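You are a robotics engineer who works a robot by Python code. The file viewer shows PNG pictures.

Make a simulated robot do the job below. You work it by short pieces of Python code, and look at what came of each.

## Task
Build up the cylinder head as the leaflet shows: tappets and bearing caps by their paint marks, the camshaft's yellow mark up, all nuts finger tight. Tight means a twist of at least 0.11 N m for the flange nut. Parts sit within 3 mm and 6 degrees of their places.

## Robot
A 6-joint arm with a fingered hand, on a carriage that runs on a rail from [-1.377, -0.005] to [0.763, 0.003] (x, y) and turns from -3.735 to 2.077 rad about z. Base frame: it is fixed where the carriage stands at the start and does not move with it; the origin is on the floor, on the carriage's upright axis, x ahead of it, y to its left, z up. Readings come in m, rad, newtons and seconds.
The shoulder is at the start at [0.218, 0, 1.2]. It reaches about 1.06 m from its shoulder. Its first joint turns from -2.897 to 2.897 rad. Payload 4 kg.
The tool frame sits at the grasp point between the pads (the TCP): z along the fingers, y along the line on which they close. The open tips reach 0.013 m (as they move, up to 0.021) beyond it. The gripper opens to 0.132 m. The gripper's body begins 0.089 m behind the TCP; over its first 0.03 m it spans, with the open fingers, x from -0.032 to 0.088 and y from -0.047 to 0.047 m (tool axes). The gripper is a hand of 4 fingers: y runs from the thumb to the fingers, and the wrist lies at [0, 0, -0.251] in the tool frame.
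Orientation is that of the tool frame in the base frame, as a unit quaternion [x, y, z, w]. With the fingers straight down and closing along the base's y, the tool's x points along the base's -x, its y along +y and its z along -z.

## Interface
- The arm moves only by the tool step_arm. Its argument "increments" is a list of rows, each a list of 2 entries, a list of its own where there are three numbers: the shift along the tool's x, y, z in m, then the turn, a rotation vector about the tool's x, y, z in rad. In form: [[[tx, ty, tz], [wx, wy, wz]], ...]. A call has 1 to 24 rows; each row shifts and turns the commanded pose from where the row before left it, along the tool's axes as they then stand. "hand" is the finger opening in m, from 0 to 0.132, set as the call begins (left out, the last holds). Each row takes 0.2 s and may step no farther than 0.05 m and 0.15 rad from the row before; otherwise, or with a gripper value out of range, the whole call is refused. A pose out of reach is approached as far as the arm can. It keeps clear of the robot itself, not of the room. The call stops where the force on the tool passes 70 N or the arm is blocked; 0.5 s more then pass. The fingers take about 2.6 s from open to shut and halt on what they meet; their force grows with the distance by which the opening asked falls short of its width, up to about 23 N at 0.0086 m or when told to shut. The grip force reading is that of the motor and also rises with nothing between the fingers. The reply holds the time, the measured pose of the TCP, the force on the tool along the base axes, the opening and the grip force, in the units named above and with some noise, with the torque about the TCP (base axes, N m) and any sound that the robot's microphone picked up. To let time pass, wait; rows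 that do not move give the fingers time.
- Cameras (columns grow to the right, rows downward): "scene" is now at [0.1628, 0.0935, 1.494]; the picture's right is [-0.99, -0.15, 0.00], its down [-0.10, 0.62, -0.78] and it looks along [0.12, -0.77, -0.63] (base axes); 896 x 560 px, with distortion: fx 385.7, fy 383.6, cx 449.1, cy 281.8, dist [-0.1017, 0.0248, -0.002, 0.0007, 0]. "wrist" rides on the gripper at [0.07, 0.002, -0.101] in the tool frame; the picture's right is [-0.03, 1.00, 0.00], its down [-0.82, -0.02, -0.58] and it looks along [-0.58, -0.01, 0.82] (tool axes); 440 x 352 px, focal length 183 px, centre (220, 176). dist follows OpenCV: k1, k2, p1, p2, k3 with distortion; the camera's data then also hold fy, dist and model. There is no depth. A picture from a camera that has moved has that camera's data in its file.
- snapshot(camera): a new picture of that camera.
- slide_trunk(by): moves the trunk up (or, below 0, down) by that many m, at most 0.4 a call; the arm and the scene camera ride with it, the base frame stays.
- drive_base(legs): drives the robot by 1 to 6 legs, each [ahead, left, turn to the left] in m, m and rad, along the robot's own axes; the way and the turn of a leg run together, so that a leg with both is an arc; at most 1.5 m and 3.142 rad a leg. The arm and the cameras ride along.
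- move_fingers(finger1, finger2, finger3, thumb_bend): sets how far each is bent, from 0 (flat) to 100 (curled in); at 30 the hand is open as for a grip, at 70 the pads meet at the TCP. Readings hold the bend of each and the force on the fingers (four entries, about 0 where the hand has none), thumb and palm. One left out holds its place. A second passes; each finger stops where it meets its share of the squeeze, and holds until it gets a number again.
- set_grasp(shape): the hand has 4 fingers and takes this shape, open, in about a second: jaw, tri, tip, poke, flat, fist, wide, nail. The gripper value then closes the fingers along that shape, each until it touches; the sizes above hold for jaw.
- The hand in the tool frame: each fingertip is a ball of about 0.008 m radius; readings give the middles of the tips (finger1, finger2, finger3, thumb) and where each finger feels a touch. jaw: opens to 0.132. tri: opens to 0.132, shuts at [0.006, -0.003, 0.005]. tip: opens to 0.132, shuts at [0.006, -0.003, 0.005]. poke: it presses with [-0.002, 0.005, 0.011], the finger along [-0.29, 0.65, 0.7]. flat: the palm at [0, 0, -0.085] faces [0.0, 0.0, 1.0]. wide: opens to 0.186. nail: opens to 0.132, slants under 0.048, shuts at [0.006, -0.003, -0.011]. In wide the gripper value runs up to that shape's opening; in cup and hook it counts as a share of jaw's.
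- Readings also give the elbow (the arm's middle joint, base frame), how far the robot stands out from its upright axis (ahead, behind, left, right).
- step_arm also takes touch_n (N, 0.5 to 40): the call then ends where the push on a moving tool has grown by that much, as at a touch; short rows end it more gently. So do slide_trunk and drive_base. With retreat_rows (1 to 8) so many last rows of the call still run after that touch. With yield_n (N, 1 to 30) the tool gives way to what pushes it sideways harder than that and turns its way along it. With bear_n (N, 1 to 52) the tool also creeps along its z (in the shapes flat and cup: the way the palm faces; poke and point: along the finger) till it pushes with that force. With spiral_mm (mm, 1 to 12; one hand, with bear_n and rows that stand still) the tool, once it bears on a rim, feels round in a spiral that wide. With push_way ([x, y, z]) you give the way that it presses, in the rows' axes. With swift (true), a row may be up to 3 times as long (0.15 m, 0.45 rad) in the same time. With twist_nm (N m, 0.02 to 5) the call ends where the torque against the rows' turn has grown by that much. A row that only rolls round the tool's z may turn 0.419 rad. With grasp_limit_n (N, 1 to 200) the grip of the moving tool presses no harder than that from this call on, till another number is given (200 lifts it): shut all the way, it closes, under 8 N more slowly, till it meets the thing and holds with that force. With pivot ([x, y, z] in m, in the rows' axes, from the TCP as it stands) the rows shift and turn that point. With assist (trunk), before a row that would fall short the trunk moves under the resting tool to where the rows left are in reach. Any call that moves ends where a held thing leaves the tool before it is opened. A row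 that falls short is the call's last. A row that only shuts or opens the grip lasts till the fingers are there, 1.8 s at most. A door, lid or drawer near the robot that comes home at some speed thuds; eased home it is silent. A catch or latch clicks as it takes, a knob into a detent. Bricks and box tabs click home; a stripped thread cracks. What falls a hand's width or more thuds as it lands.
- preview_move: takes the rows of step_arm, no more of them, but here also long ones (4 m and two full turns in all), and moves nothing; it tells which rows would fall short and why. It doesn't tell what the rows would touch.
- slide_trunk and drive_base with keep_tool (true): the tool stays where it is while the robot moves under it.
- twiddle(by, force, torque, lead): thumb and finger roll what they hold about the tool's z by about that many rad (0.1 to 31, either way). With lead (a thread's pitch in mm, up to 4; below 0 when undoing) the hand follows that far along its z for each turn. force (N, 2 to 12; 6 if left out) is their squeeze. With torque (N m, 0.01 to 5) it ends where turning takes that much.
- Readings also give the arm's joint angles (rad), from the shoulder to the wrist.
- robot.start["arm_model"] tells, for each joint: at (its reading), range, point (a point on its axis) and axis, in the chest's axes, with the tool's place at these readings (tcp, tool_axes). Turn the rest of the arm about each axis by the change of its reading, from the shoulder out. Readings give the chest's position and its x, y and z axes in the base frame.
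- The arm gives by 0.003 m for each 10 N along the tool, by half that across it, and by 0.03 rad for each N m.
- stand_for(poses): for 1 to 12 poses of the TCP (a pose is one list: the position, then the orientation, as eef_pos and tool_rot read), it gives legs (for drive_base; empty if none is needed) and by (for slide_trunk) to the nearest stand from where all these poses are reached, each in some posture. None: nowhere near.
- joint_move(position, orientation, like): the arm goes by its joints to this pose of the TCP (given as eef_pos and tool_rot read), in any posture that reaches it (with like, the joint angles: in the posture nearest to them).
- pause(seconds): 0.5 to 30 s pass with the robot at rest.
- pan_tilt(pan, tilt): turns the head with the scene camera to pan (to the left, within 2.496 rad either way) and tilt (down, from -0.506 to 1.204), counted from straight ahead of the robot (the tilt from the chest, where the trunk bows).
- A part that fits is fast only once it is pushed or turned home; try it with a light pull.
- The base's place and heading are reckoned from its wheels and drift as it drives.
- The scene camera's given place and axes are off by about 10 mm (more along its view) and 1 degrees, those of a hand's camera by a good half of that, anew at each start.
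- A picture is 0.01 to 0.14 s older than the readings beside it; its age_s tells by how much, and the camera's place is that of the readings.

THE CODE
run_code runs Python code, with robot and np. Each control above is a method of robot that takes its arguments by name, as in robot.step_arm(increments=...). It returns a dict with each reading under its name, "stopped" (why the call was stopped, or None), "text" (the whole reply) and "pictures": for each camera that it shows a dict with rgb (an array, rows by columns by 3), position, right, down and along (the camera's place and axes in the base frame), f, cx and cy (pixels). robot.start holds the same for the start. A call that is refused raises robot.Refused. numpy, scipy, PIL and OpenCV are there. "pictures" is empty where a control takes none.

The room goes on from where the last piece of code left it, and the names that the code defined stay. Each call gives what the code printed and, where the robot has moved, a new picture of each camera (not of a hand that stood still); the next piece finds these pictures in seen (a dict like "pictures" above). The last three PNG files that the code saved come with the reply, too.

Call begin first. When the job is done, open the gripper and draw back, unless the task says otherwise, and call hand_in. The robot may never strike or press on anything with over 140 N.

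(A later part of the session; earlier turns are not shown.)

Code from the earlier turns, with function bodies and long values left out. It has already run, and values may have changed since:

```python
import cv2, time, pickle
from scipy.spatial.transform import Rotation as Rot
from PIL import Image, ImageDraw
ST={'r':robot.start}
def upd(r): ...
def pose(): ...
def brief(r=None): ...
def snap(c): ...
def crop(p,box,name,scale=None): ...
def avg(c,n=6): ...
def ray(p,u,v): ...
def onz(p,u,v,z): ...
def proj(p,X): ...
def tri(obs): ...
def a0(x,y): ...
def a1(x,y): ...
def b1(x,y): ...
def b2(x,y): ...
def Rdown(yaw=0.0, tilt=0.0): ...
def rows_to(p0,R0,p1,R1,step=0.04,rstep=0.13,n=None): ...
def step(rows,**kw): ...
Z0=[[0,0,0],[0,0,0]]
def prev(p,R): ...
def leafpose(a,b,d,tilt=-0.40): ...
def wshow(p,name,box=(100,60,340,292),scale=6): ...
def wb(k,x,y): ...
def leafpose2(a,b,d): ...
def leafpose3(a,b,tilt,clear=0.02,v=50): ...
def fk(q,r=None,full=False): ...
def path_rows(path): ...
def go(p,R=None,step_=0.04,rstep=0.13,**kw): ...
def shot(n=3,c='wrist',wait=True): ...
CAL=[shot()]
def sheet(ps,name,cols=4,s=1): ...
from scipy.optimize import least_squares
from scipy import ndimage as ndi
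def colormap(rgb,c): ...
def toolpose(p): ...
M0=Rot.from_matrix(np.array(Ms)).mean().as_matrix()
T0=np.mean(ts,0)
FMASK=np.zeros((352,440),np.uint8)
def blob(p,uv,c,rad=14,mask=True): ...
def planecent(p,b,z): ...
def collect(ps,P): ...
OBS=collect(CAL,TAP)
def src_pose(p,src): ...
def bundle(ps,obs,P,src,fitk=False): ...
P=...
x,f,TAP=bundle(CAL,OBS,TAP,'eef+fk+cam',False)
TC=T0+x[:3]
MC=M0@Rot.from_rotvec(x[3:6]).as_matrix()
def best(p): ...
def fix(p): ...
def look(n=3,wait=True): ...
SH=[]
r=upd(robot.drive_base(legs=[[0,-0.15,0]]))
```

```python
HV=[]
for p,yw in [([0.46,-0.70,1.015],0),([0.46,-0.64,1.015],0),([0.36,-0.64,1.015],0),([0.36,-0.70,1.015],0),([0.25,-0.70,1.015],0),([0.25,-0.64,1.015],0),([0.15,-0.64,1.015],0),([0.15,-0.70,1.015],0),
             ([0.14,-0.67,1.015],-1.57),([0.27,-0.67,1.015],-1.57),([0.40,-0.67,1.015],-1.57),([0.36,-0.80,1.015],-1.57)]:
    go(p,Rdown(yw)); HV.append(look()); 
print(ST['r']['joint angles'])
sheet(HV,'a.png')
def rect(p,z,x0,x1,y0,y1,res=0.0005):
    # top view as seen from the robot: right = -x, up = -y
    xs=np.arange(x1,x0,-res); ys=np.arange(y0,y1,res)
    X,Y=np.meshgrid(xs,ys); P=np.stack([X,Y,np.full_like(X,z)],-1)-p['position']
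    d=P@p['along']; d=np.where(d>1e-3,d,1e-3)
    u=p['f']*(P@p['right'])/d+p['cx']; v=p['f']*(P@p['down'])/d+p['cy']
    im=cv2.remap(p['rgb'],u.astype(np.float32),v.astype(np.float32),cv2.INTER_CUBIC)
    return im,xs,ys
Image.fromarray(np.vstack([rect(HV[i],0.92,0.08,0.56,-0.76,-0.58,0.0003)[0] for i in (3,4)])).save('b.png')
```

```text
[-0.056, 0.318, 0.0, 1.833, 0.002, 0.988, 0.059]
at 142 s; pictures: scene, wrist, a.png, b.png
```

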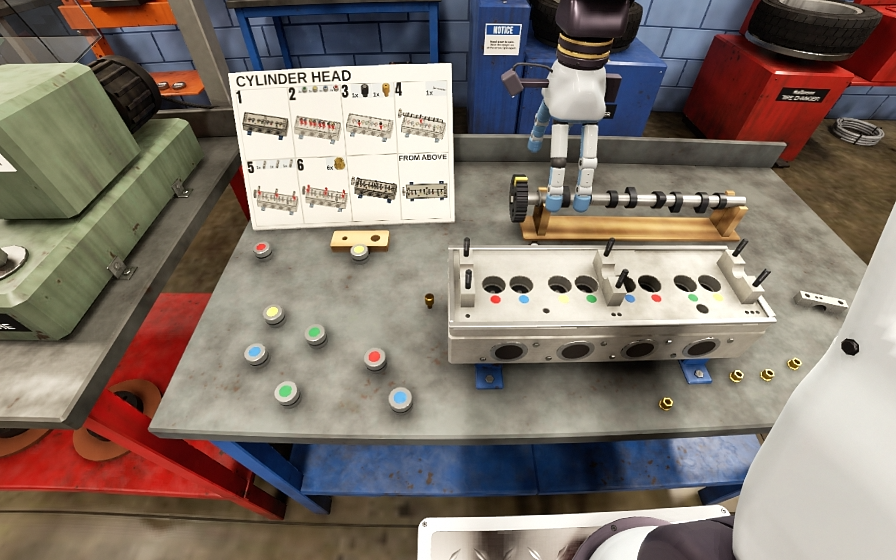

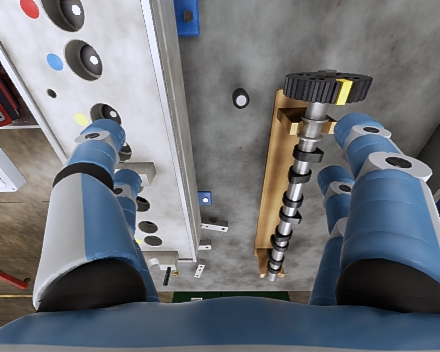

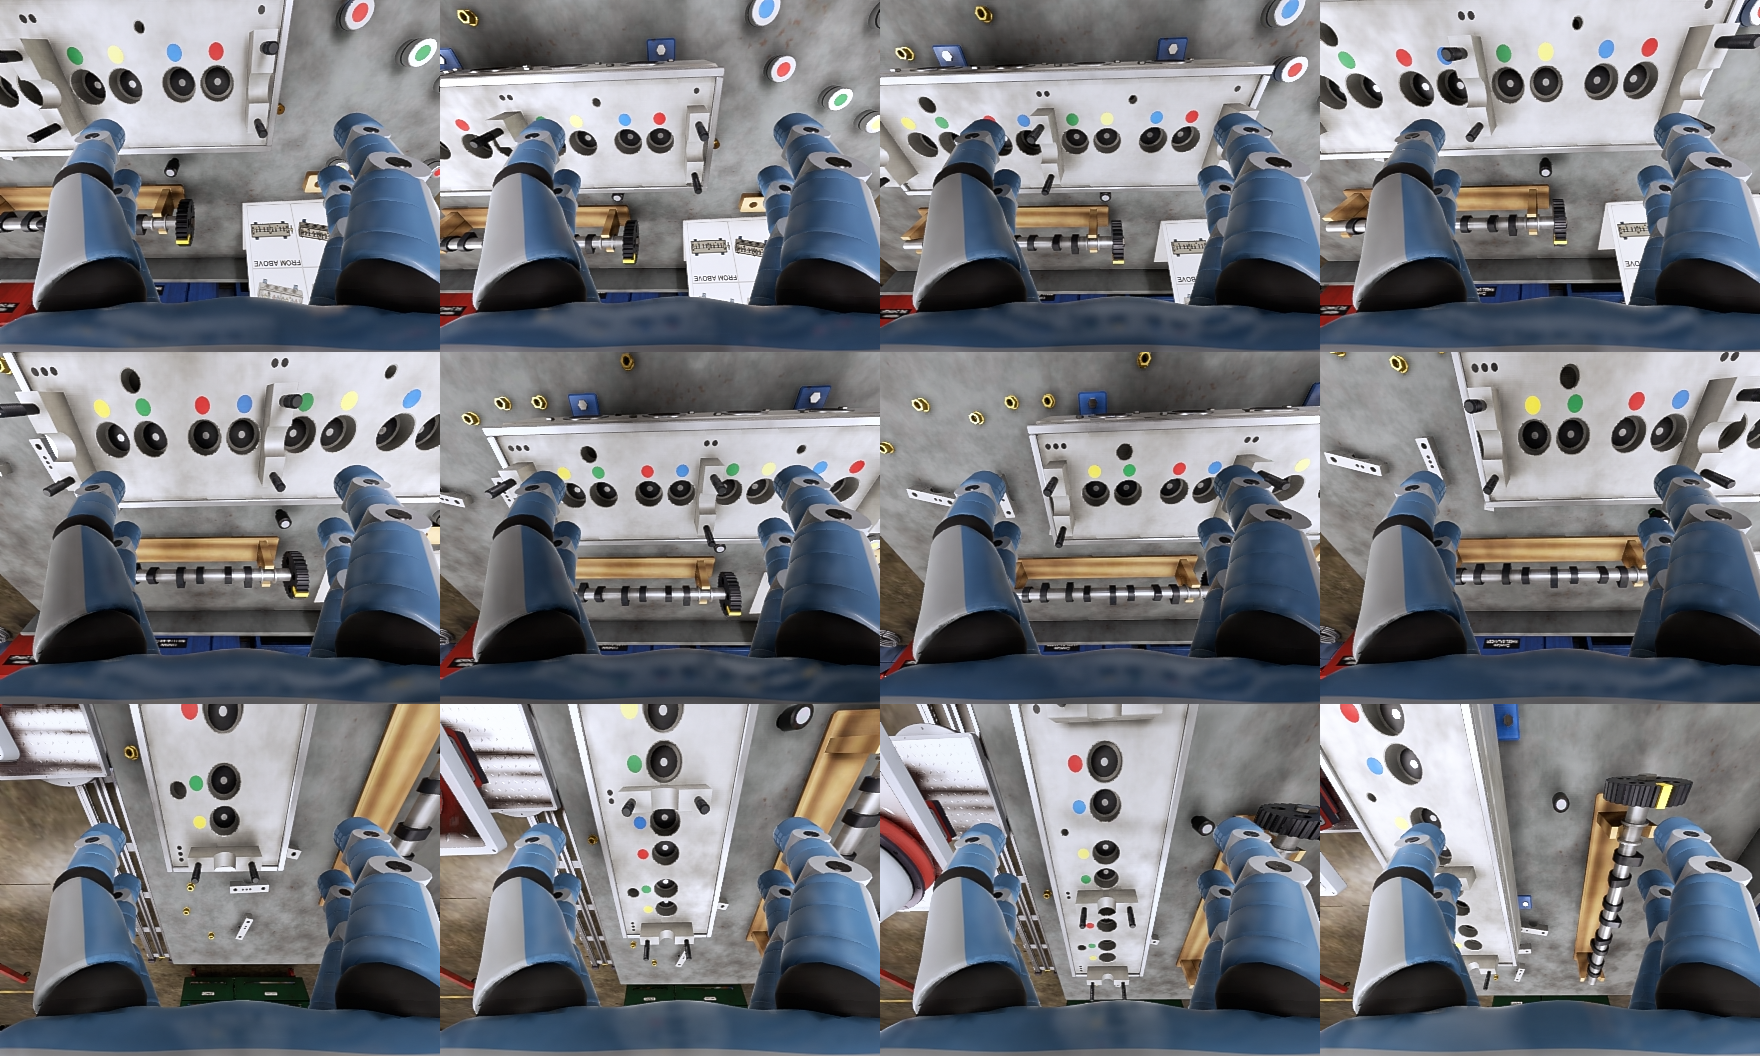

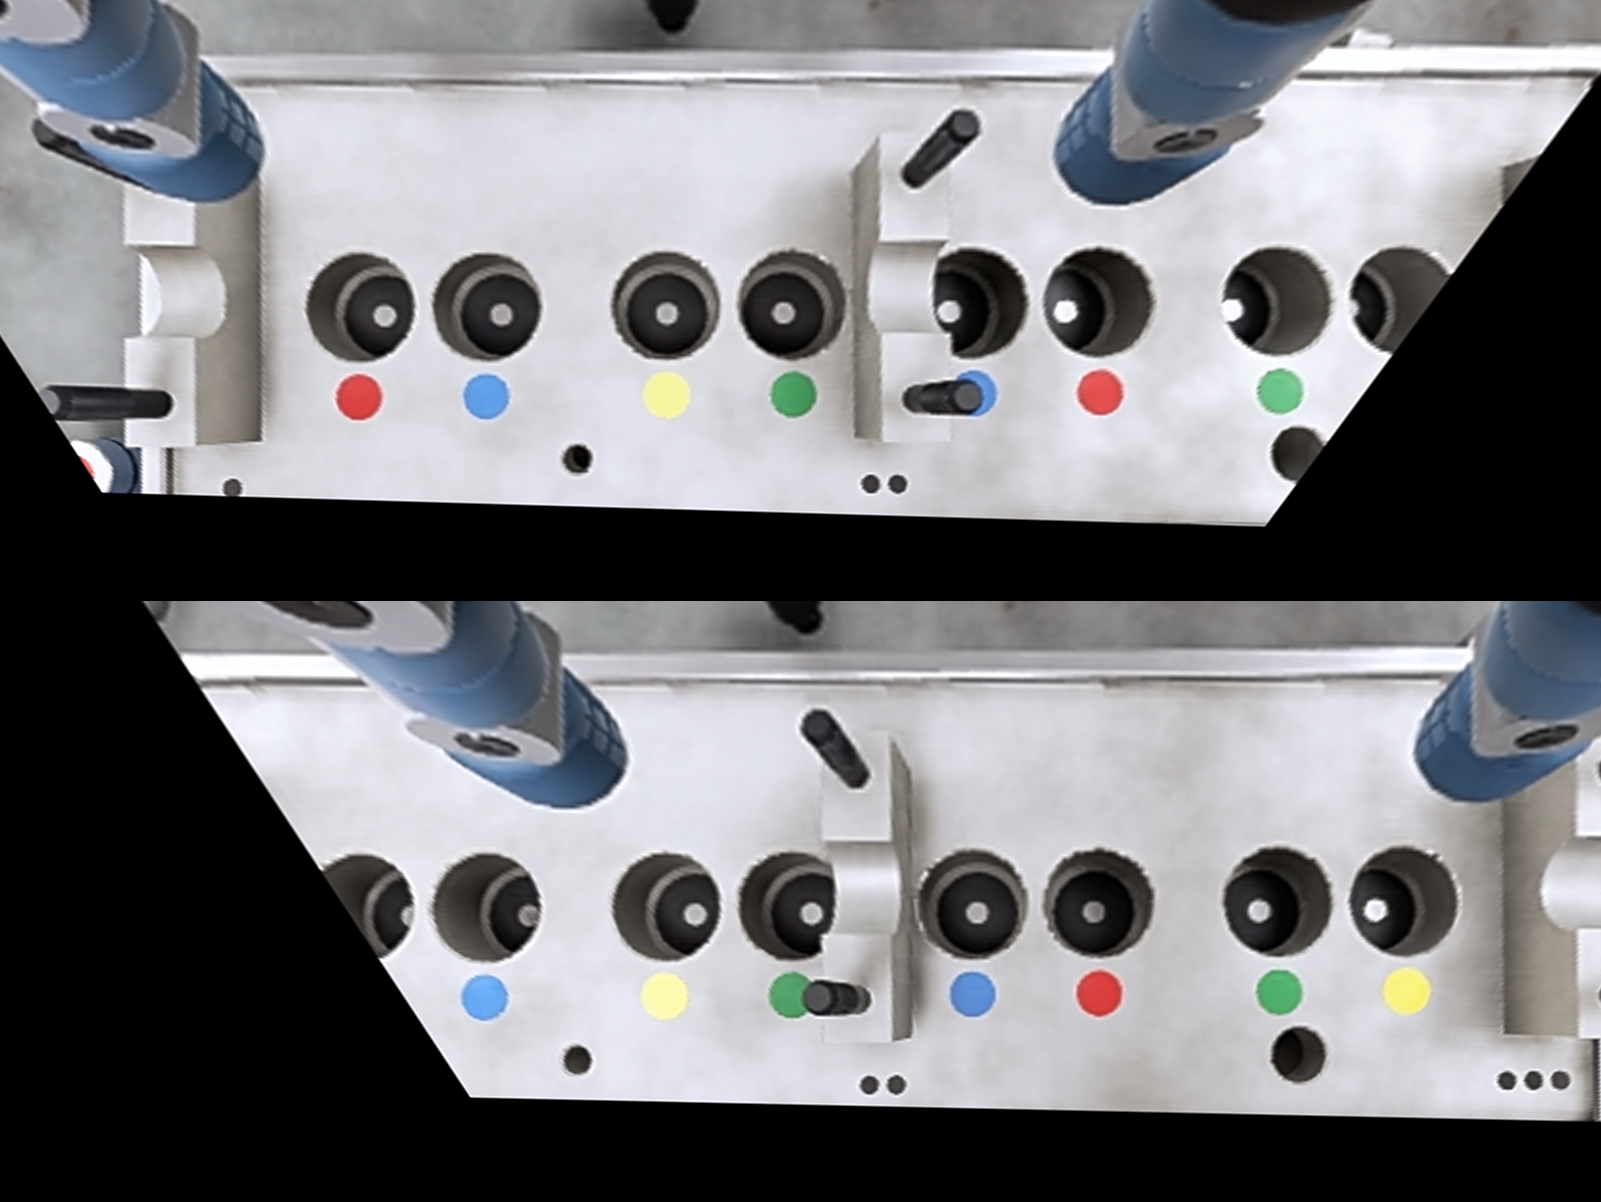

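```python
def px2w(u,v,x1=0.56,y0=-0.76,res=0.0003): return x1-u*res,y0+v*res
MK={k:np.array([*px2w(u,v),0.92]) for k,(u,v) in dict(r1=(358,397),b2=(486,396),y3=(666,395),g4=(792,394),b5=(973,393),r6=(1100,392),g7=(1279,391),y8=(1406,391)).items()}
def fitpts(ps,P,dmin,dmax):
    ob=[o for o in collect(ps,P) if dmin<o[3]<dmax]; out={}
    for k in P:
        oo=[(ps[i],*uv) for i,kk,uv,_ in ob if kk==k]
        if len(oo)<2: continue
        X,e=tri(oo)
        oo=[o for o,ee in zip(oo,e) if ee<max(0.001,2*np.median(e))]
        X,e=tri(oo); out[k]=X; print(k,X,len(oo),np.round(np.array(e)*1000,1))
    return out
MK=fitpts(HV,MK,0.012,0.0155)
def circle(p,c,z,r0,dark_in=True,span=0.004,n=72,gray=None):
    g=p['rgb'].astype(np.float32).mean(2); pts=[]
    for a in np.linspace(0,2*np.pi,n,endpoint=False):
        rr=np.arange(r0-span,r0+span,0.0001); P=np.stack([c[0]+rr*np.cos(a),c[1]+rr*np.sin(a),np.full_like(rr,z)],1)-p['position']
        d=P@p['along']; u=p['f']*(P@p['right'])/d+p['cx']; v=p['f']*(P@p['down'])/d+p['cy']
        if u.min()<1 or v.min()<1 or u.max()>438 or v.max()>350 or FMASK[v.astype(int),u.astype(int)].any(): return None
        s=ndi.map_coordinates(g,[v,u],order=1); ds=ndi.gaussian_filter1d(s,5,order=1)*(1 if dark_in else -1)
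        i=np.argmax(ds)
        if 3<i<len(rr)-4: pts.append([c[0]+rr[i]*np.cos(a),c[1]+rr[i]*np.sin(a)])
    if len(pts)<n*0.6: return None
    pts=np.array(pts); s=least_squares(lambda x:(np.linalg.norm(pts-x[:2],axis=1)-x[2])*1000,[c[0],c[1],r0],loss='cauchy',f_scale=0.25,x_scale=0.001)
    return s.x,np.percentile(np.abs(s.fun),75)
ZD=np.mean([v[2] for v in MK.values()]); print(ZD)
BORE={}
for k,m in MK.items():
    cs=[circle(p,m+[0,-0.027,0],ZD,0.016) for p in HV[:11]]; cs=[c for c in cs if c is not None and c[1]<0.3]
    a=np.array([c[0] for c in cs]); BORE[k]=np.median(a,0); print(k,len(cs),BORE[k],a.std(0)*1000,(BORE[k][:2]-m[:2])*1000)
HOLE={}
for k,uv,r0 in [('small',(577,458),0.0043),('big',(1299,453),0.008)]:
    cs=[circle(p,px2w(*uv),ZD,r0,span=0.003) for p in HV[:11]]; cs=[c for c in cs if c is not None and c[1]<0.3]
    a=np.array([c[0] for c in cs]); HOLE[k]=np.median(a,0); print(k,len(cs),HOLE[k],a.std(0)*1000)
```

```text
r1 [ 0.4526 -0.6411  0.9204] 6 [0.5 0.3 0.7 0.4 0.3 0.7]
b2 [ 0.4145 -0.6414  0.9204] 7 [0.5 0.4 0.7 0.4 0.2 0.8 0.3]
y3 [ 0.3606 -0.6417  0.9201] 7 [0.5 0.6 0.8 0.5 0.1 0.7 0.7]
g4 [ 0.3227 -0.6418  0.9205] 7 [0.6 0.7 0.5 0.5 0.5 0.2 0.6]
b5 [ 0.2685 -0.6421  0.9207] 4 [0.6 0.2 0.3 0.4]
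r6 [ 0.2306 -0.642   0.9201] 8 [1.  0.6 0.5 0.2 0.3 1.  0.  0.7]
g7 [ 0.1768 -0.6423  0.9203] 7 [0.5 0.5 0.1 0.3 0.3 0.2 0.6]
y8 [ 0.1388 -0.6425  0.9204] 7 [1.  0.7 0.3 1.  0.2 0.2 0.6]
0.9203700000541793
r1 5 [ 0.4527 -0.6678  0.0162] [0.4977 0.3342 0.0854] [  0.1216 -26.7457]
b2 5 [ 0.4143 -0.6682  0.0162] [0.6251 0.2718 0.0341] [ -0.2756 -26.7924]
y3 4 [ 0.3604 -0.6685  0.0161] [0.6837 0.2404 0.0585] [ -0.2002 -26.8211]
g4 4 [ 0.3229 -0.6688  0.0161] [0.5823 0.2467 0.1008] [  0.2627 -26.9811]
b5 3 [ 0.2681 -0.6684  0.0161] [0.1796 0.6155 0.1393] [ -0.3566 -26.2462]
r6 4 [ 0.2308 -0.6687  0.0162] [0.451  0.617  0.0754] [  0.1722 -26.7106]
g7 6 [ 0.1771 -0.6691  0.0162] [0.2514 0.5234 0.046 ] [  0.296  -26.7588]
y8 3 [ 0.1392 -0.669   0.0162] [0.1254 0.6582 0.0274] [  0.4046 -26.4529]
small 7 [ 0.3871 -0.6224  0.0042] [0.651  0.3561 0.0712]
big 6 [ 0.1708 -0.6234  0.0082] [0.1982 0.5766 0.0293]
at 142 s; pictures: none, as the robot has not moved
```

```python
CF=[fix(p) for p in CAL]
for k,X in TAP.items():
    cs=[circle(p,X,0.826,0.015,dark_in=False,span=0.003) for p in CF]; cs=[c for c in cs if c is not None and c[1]<0.3]
    if cs: print(k,X,np.round([c[0][2]*2000 for c in cs],1))
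def grid(p,z,x0,x1,y0,y1,res=0.0002,stp=0.01):
    im,xs,ys=rect(p,z,x0,x1,y0,y1,res); im=Image.fromarray(im); d=ImageDraw.Draw(im)
    for x in np.arange(np.ceil(x0/stp)*stp,x1,stp):
        u=(x1-x)/res; d.line([(u,0),(u,8)],fill=(255,0,0)); d.text((u-12,9),'%.0f'%(x*1000),fill=(255,0,0))
        for y in np.arange(np.ceil(y0/stp)*stp,y1,stp):
            v=(y-y0)/res; d.line([(u-1,v),(u+1,v)],fill=(255,0,255)); d.line([(u,v-1),(u,v+1)],fill=(255,0,255))
    for y in np.arange(np.ceil(y0/stp)*stp,y1,stp):
        v=(y-y0)/res; d.line([(0,v),(8,v)],fill=(255,0,0)); d.text((9,v-5),'%.0f'%(y*1000),fill=(255,0,0))
    return np.array(im)
def save(a,n): Image.fromarray(a).save(n)
save(np.vstack([np.hstack([grid(HV[i],z,0.25,0.34,-0.735,-0.60) for i in (3,4,9,0)]) for z in (0.948,0.978)]),'a.png')
crop(CF[2],(160,80,320,200),'b.png',8)
```

```text
y1 [ 0.681  -0.8365  0.8256] [34.3]
y2 [ 0.8022 -0.6906  0.8255] [31.5 31.6 31.3]
g1 [ 0.7231 -0.6517  0.8259] [31.2 31.1 31.5 31.4 31.5 31. ]
b1 [ 0.8074 -0.6145  0.8265] [31.2 31.2 31.6 31.5 31.3 31.3 31.4]
r2 [ 0.6236 -0.6092  0.8258] [31.2 31.3 31.3 31.3 31.3 31.3]
g2 [ 0.7426 -0.5518  0.8261] [31.  31.1 31.  30.9 31.1 31.4 31.2 31.3]
b2 [ 0.5814 -0.5453  0.8263] [31.1]
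at 142 s; pictures: a.png, b.png
```

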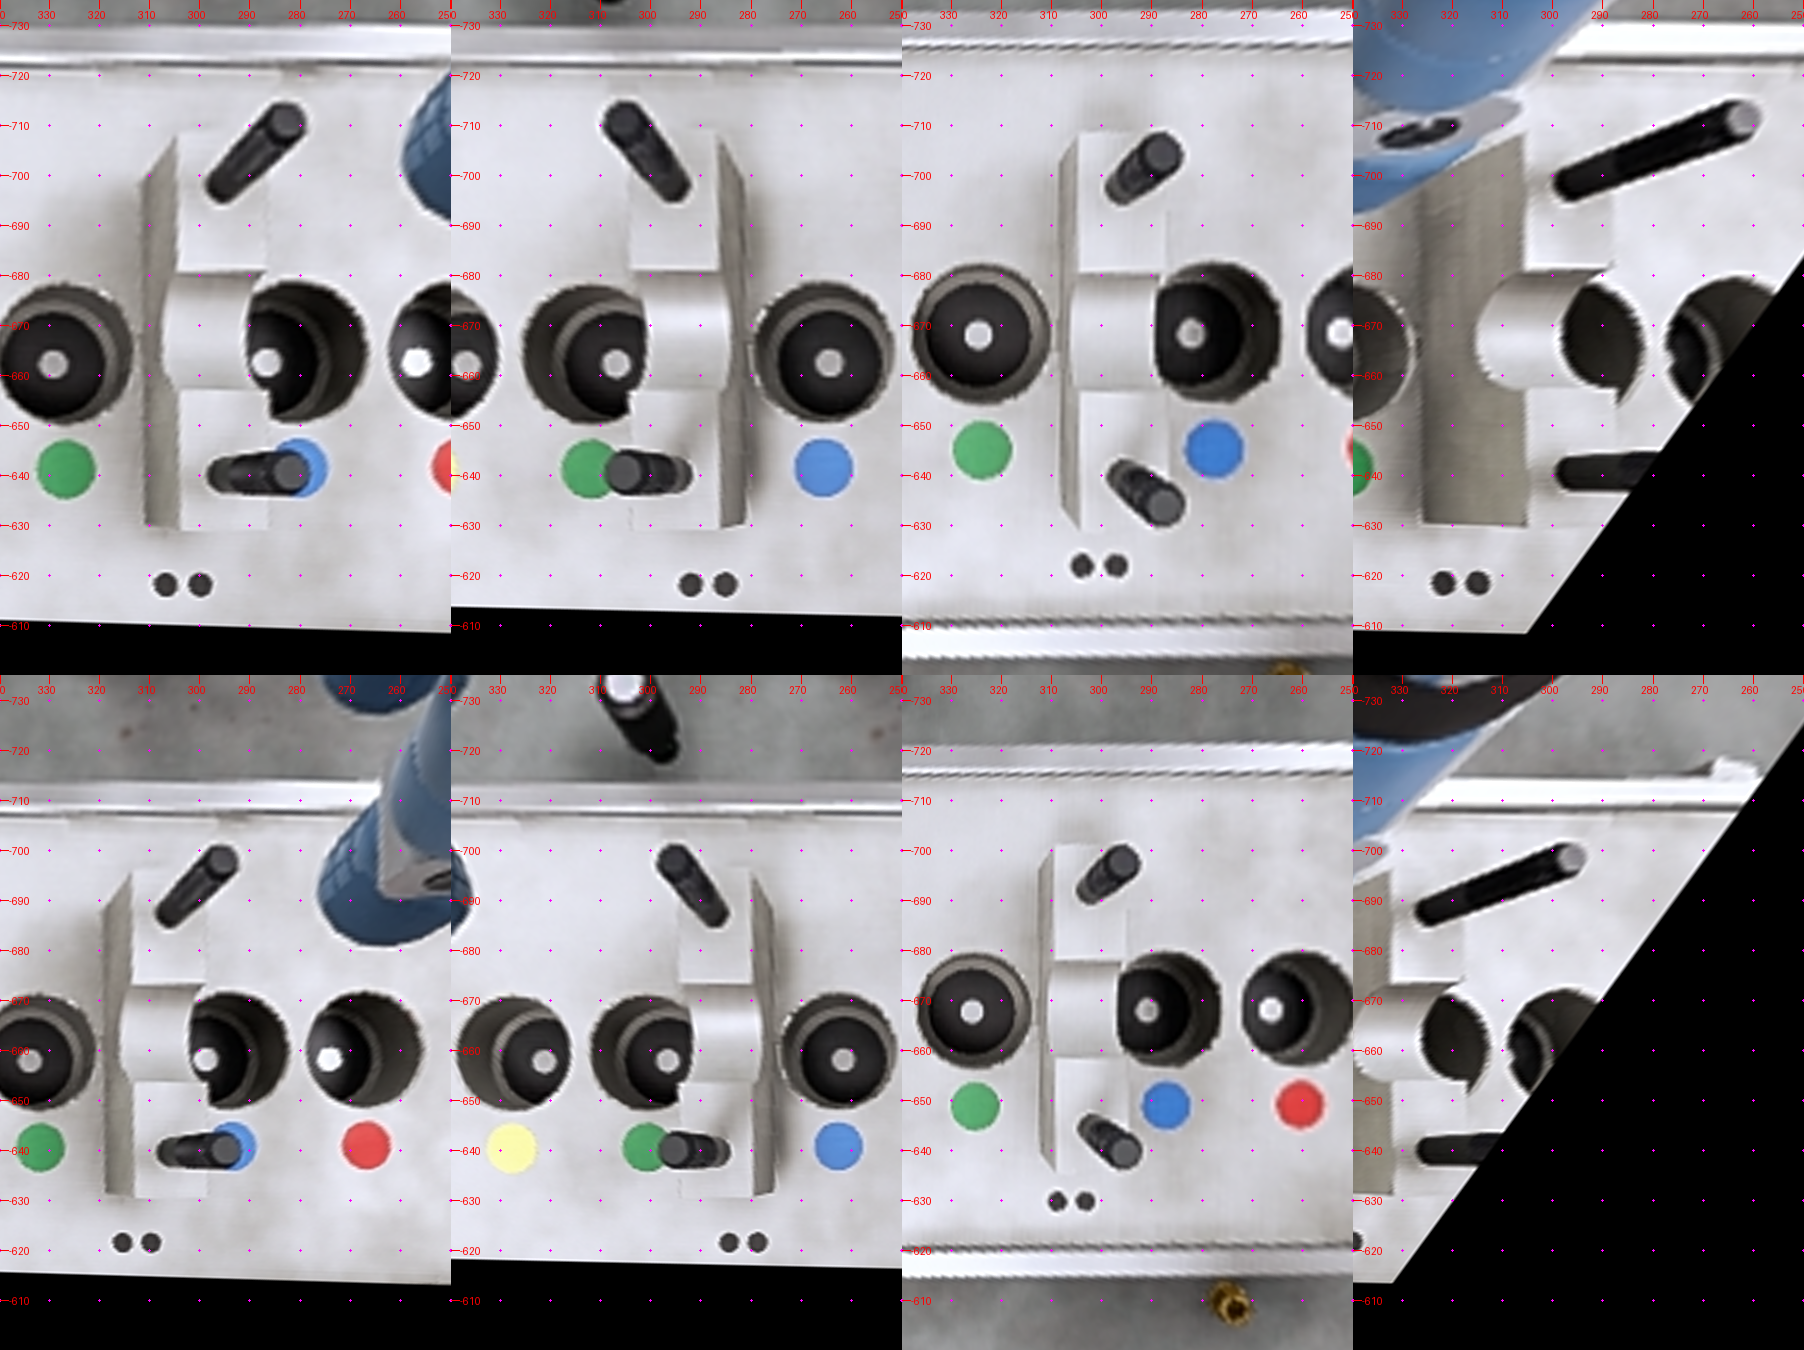

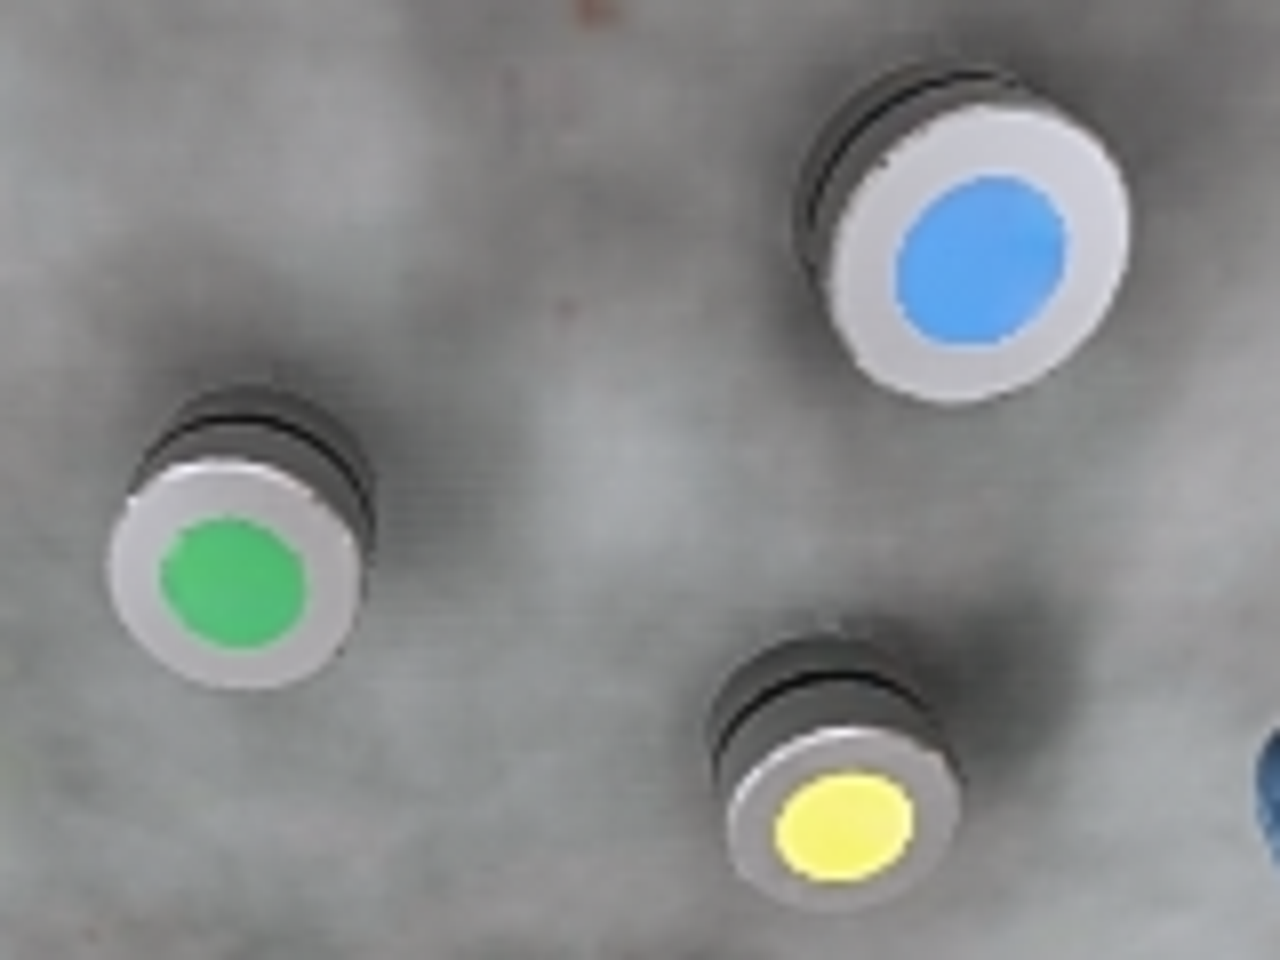

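```python
def cur():
    r=ST['r']; ps=[(np.array(r['eef_pos']),Rot.from_quat(r['tool_rot']).as_matrix()),fk(r['joint angles'],r)]
    if r.get('pictures') and 'wrist' in r['pictures']:
        ps.append(src_pose(r['pictures']['wrist'],'cam'))
    return np.mean([a for a,b in ps],0),Rot.from_matrix(np.array([b for a,b in ps])).mean().as_matrix()
pose=cur
def fine(p,R,tol=0.0006,n=3,**kw):
    for i in range(n):
        t,Rc=cur(); e=np.linalg.norm(np.array(p)-t); a=np.linalg.norm(Rot.from_matrix(Rc.T@R).as_rotvec())
        if e<tol and a<0.004: break
        go(p,R,**kw)
    t,Rc=cur(); return (t-np.array(p))*1000,Rot.from_matrix(Rc@R.T).as_rotvec()*1000
def dot(p,X,c,mask=True,rad=16):
    b=blob(p,proj(p,X),c,rad=rad,mask=mask)
    if b is None: return None
    return planecent(p,b,X[2])
RY=Rdown(-np.pi/2)
go([0.62,-0.62,1.015],RY); 
go([0.62,-0.58,0.90],RY); p=look()
for k,X in TAP.items(): print(k,X,dot(p,X,k[0]))
go([0.80,-0.615,0.88],RY); print(fine([0.80,-0.615,0.88],RY)); p=look()
for k,X in TAP.items(): print(k,X,dot(p,X,k[0]))
print(ST['r']['joint angles'])
```

```text
r1 [ 0.8705 -0.8414  0.8269] None
y1 [ 0.681  -0.8365  0.8256] None
y2 [ 0.8022 -0.6906  0.8255] None
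g1 [ 0.7231 -0.6517  0.8259] None
b1 [ 0.8074 -0.6145  0.8265] None
r2 [ 0.6236 -0.6092  0.8258] (array([ 0.624 , -0.6088,  0.8258]), np.float64(0.0176345302911636))
g2 [ 0.7426 -0.5518  0.8261] None
b2 [ 0.5814 -0.5453  0.8263] (array([ 0.5815, -0.5448,  0.8263]), np.float64(0.01766451451852735))
(array([0.2665, 0.0781, 0.2548]), array([-1.1923, -3.4889,  8.3457]))
r1 [ 0.8705 -0.8414  0.8269] None
y1 [ 0.681  -0.8365  0.8256] None
y2 [ 0.8022 -0.6906  0.8255] (array([ 0.8016, -0.69  ,  0.8255]), np.float64(0.018064382775281822))
g1 [ 0.7231 -0.6517  0.8259] (array([ 0.7227, -0.6511,  0.8259]), np.float64(0.016455394660264324))
b1 [ 0.8074 -0.6145  0.8265] (array([ 0.8074, -0.6141,  0.8265]), np.float64(0.017751309106942087))
r2 [ 0.6236 -0.6092  0.8258] (array([ 0.6233, -0.6087,  0.8258]), np.float64(0.016571993573669525))
g2 [ 0.7426 -0.5518  0.8261] (array([ 0.7422, -0.5515,  0.8261]), np.float64(0.01691842388680465))
b2 [ 0.5814 -0.5453  0.8263] (array([ 0.5818, -0.5451,  0.8263]), np.float64(0.018975566019232462))
[-0.969, 0.618, 0.0, 1.751, 0.002, 0.77, 0.967]
at 149 s; pictures: scene, wrist
```

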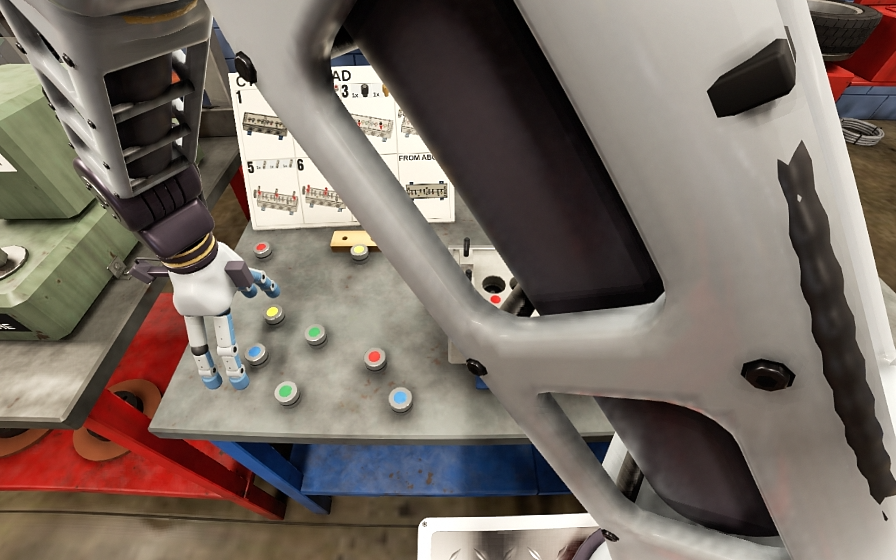

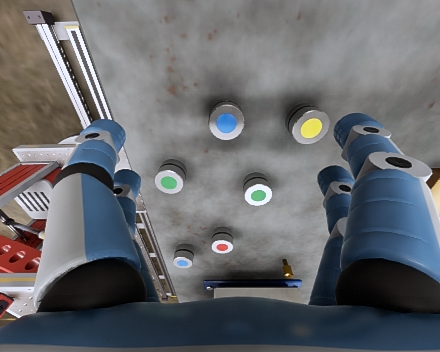

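```python
def fing(r=None):
    r=r or ST['r']; print(' tips',r['fingertips'],'ff',r['finger forces'],'bend',r['bend'])
    for l in r['text'].split('\n'):
        if l.split(':')[0] not in ('time','eef_pos','tool_rot','wrist_force','torque','width','grasp_force','shape','bend','finger forces','fingertips','joint angles','elbow','trunk travel left (down, up)','robot x, y, heading','stands out','chest position','chest axes','head pan, tilt'): print('  >',l)
X=dot(p,TAP['b1'],'b')[0]
step([Z0],hand=0.042)
go([X[0],X[1],0.845],RY); print(fine([X[0],X[1],0.845],RY)); A=look(); print(dot(A,X,'b',False))
go([X[0],X[1],0.826],RY,step_=0.005,touch_n=4); print(fine([X[0],X[1],0.826],RY)); brief(); fing()
B=look()
r=step([Z0],hand=0.0,grasp_limit_n=12); brief(); fing()
C=look(); print(dot(C,X,'b',False),C['t'])
sheet([A,B,C],'a.png',3,1.3)
```

```text
(array([0.3273, 0.0048, 0.8749]), array([-0.746 ,  3.8912,  6.9414]))
None
(array([-0.2785,  0.3869, -0.0843]), array([ 6.4862, -2.5642, -0.5933]))
t 156.9 pos [0.8077, -0.6134, 0.8262] z [ 0.002  0.006 -1.   ] y [-0.002 -1.    -0.006] F [-0.1, 1.1, -0.3] T [0.0, 0.03, 0.01] w 0.0417 gf 0.0 stop None
 tips [[0.0179, 0.0289, 0.0048], [-0.0176, 0.0286, 0.0053], [-0.018, -0.0285, 0.005], [0.0185, -0.0292, 0.0045]] ff [0.0, 0.1, 0.0, 0.1, 0.1, 0.0] bend [57.0, 58.0, 57.0, 58.0]
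  > joints allow a turn about the tool's z of: [1.92, -3.84]
t 159.5 pos [0.8077, -0.6134, 0.8261] z [ 0.002  0.006 -1.   ] y [ 0.    -1.    -0.006] F [0.0, -0.1, 1.0] T [0.0, 0.01, 0.0] w 0.0 gf 1.7 stop None
 tips [[0.0183, 0.0092, 0.0064], [-0.0179, 0.0093, 0.0063], [-0.0174, -0.0055, 0.0054], [0.0178, -0.0051, 0.0057]] ff [0.0, 0.0, 0.0, 0.0, 0.0, 0.0] bend [69.0, 69.0, 71.0, 70.0]
  > mean force: [0.03, -0.09, 0.14]
  > joints allow a turn about the tool's z of: [1.92, -3.84]
None [ 0.8067 -0.6137  0.8257]
at 161 s; pictures: scene, wrist, a.png
```

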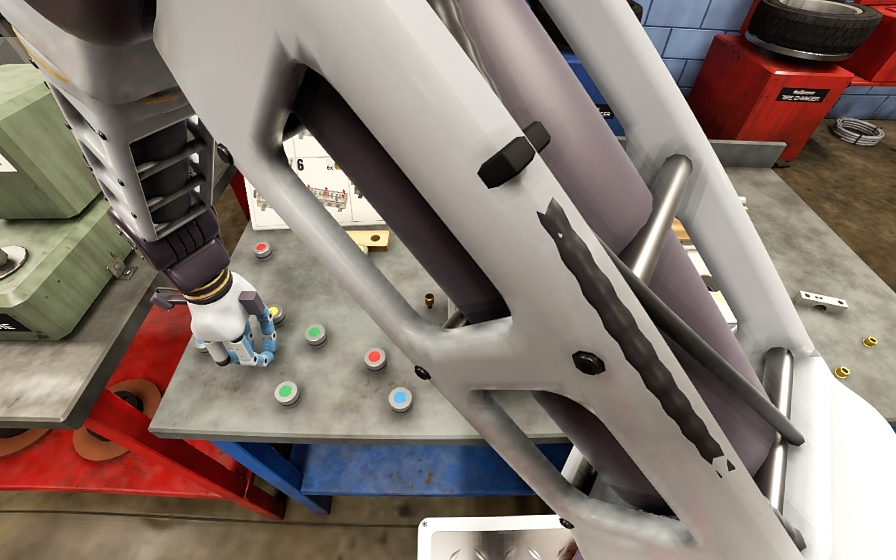

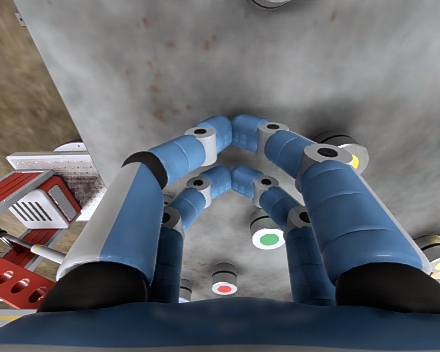

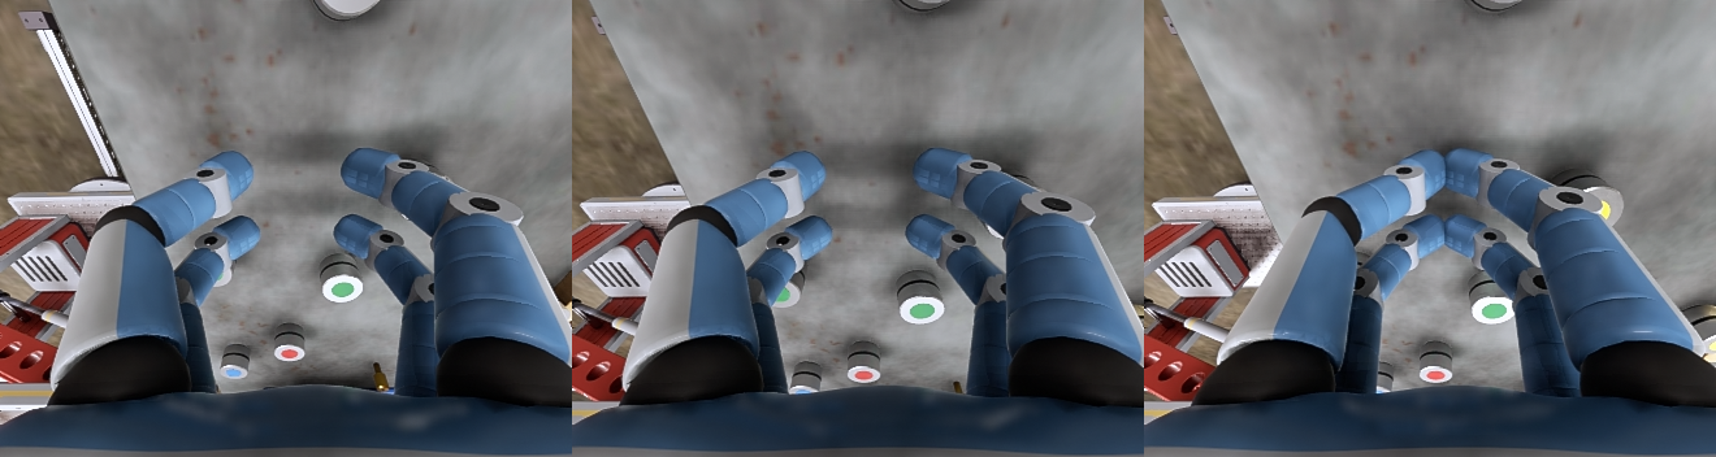

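```python
LOG=[]
STD=('time','eef_pos','tool_rot','wrist_force','torque','width','grasp_force','shape','bend','finger forces','fingertips','joint angles','elbow','trunk travel left (down, up)','robot x, y, heading','stands out','chest position','chest axes','head pan, tilt',"joints allow a turn about the tool's z of",'mean force')
VERB=[True]
def upd(r):
    if 'eef_pos' in r:
        ST['r']=r; LOG.append(r)
        if len(LOG)>60: LOG[-60]={k:v for k,v in LOG[-60].items() if k!='pictures'}
        for l in r['text'].split('\n'):
            if l.split(':')[0] not in STD and VERB[0]: print('  >>',r['time'],l)
    return r
print(A['r']['text'])
t,R=cur()
go(t+[0,0,0.02],RY,step_=0.01); go(t+[0,0,0.08],RY,step_=0.02); brief()
r=step([Z0],hand=0.132)
p=look(); crop(p,(0,0,440,352),'a.png',3)
crop(A,(0,0,440,352),'b.png',3)
```

```text
time: 154.1
eef_pos: [0.8075, -0.6134, 0.846]
tool_rot: [1.0, 0.004, -0.002, 0.0]
wrist_force: [-0.1, 0.2, -0.8]
mean force: [-0.32, -0.35, -0.27]
torque: [0.02, -0.03, 0.02]
width: 0.0419
grasp_force: 0.1
shape: jaw
bend: [57.0, 58.0, 57.0, 58.0]
finger forces: [0.1, 0.0, 0.0, 0.1, 0.0, 0.0]
fingertips: [[0.0179, 0.0289, 0.0048], [-0.0176, 0.0286, 0.0053], [-0.018, -0.0285, 0.005], [0.0185, -0.0292, 0.0045]]
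joint angles: [-0.977, 0.684, 0.0, 1.737, -0.007, 0.724, 0.983]
elbow: [0.5776, -0.4601, 1.3537]
trunk travel left (down, up): [-0.365, 0.263]
robot x, y, heading: [0.3302, -0.0002, -1.559]
stands out: [0.684, 0.3, 0.668, 1.933]
chest position: [0.3276, -0.2952, 1.0497]
chest axes: [[0.008, -1.0, 0.0], [1.0, 0.008, 0.0], [0.0, 0.0, 1.0]]
head pan, tilt: [0.0, 0.852]
t 164.9 pos [0.8082, -0.6129, 0.9057] z [-0.004 -0.002 -1.   ] y [ 0.    -1.     0.002] F [-1.0, -0.5, 0.1] T [-0.02, 0.01, -0.02] w 0.0 gf 12.4 stop None
at 167 s; pictures: scene, wrist, a.png, b.png
```

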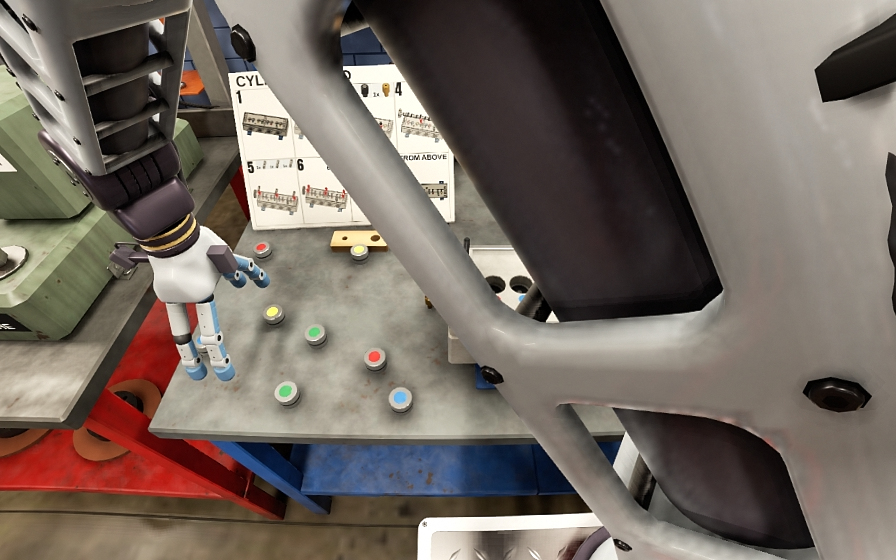

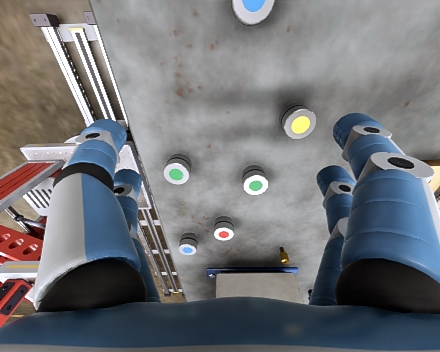

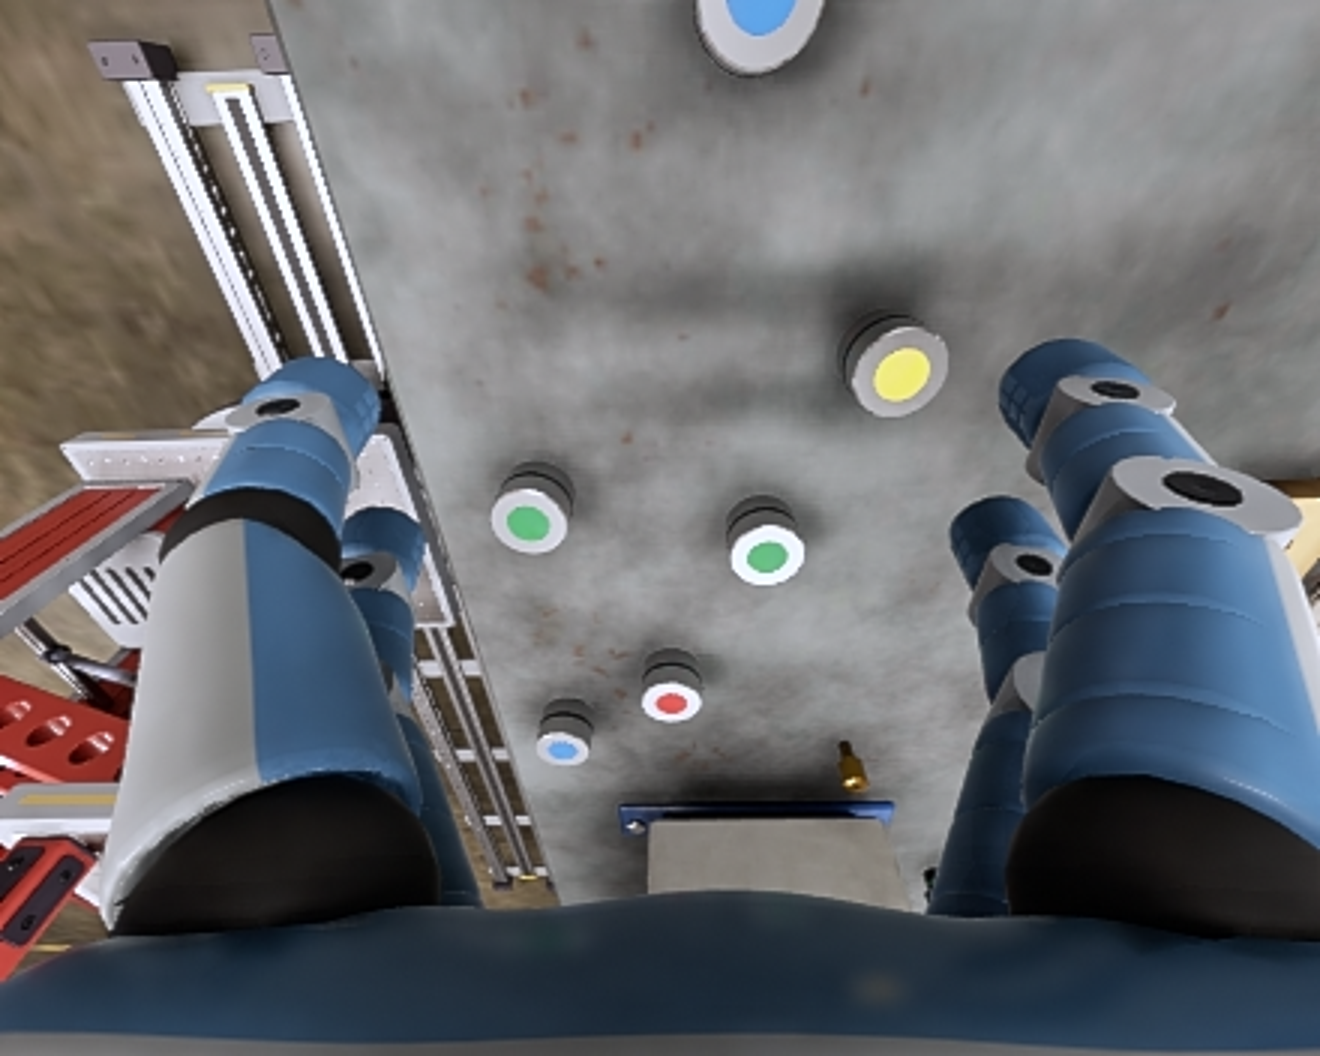

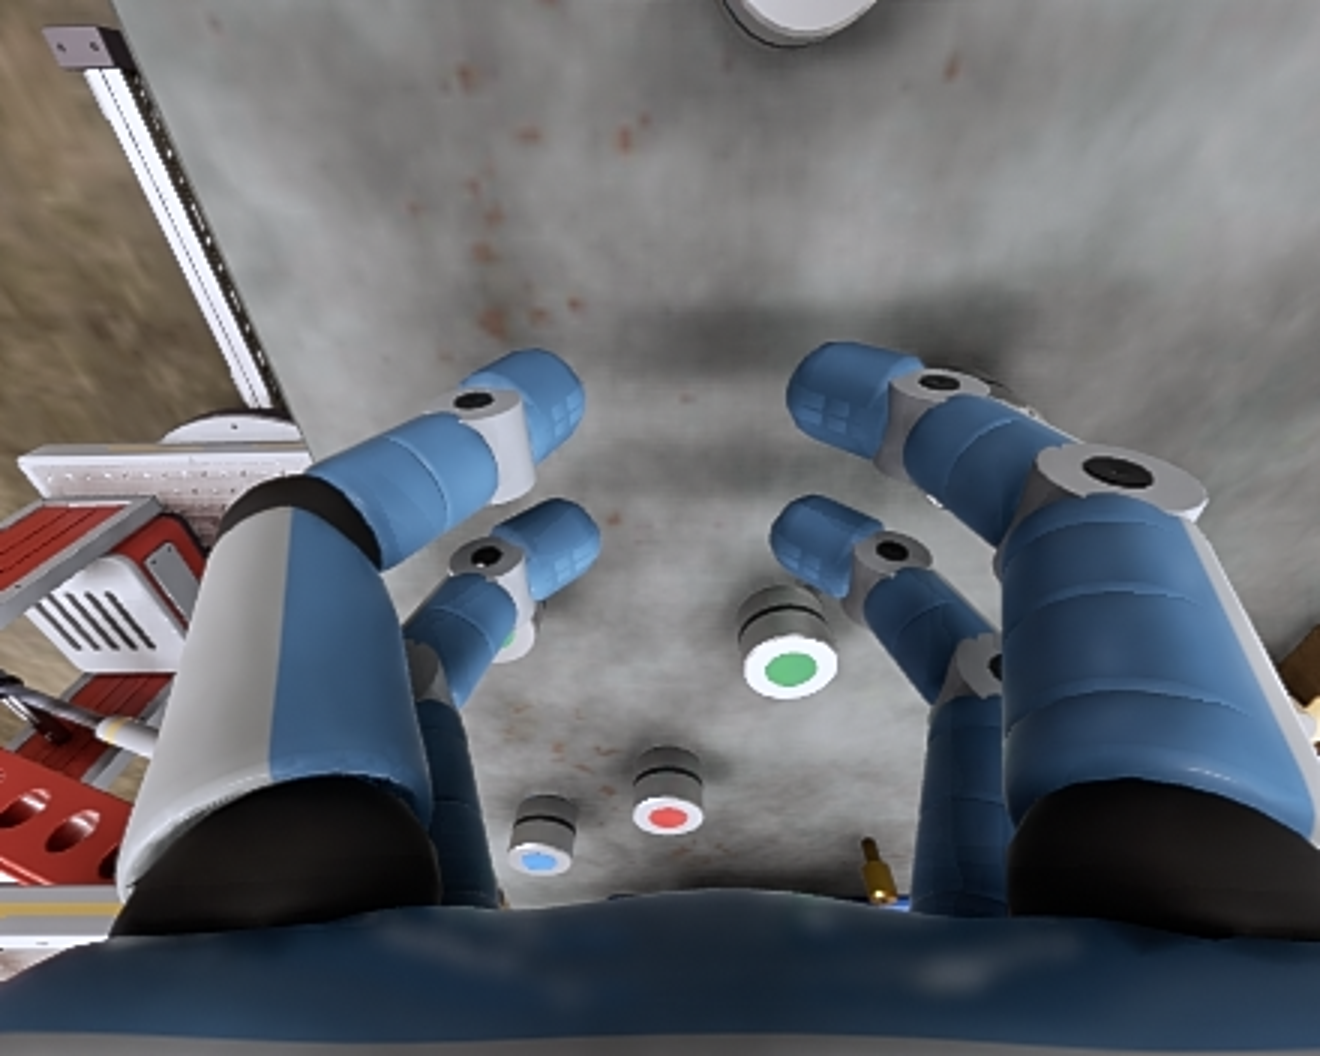

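```python
Xg=onz(p,253,2,0.826); print(Xg)
R0_=Rdown(0)
step([Z0],hand=0.042)
go([Xg[0]-0.01,Xg[1],0.90],R0_); p=look(); d=dot(p,Xg,'b',False); print(d)
X=d[0]
go([X[0],X[1],0.86],R0_,step_=0.01); A=look(); print(dot(A,X,'b',False),A['t'],ST['r']['joint angles'])
```

```text
[ 0.8963 -0.6339  0.826 ]
(array([ 0.8992, -0.6346,  0.826 ]), np.float64(0.017854006038126716))
(array([ 0.9  , -0.635,  0.826]), np.float64(0.01776818019585398)) [ 0.9004 -0.6354  0.8592] [-1.025, 0.833, 0.0, 1.386, 0.007, 0.922, -0.546]
at 175 s; pictures: scene, wrist
```

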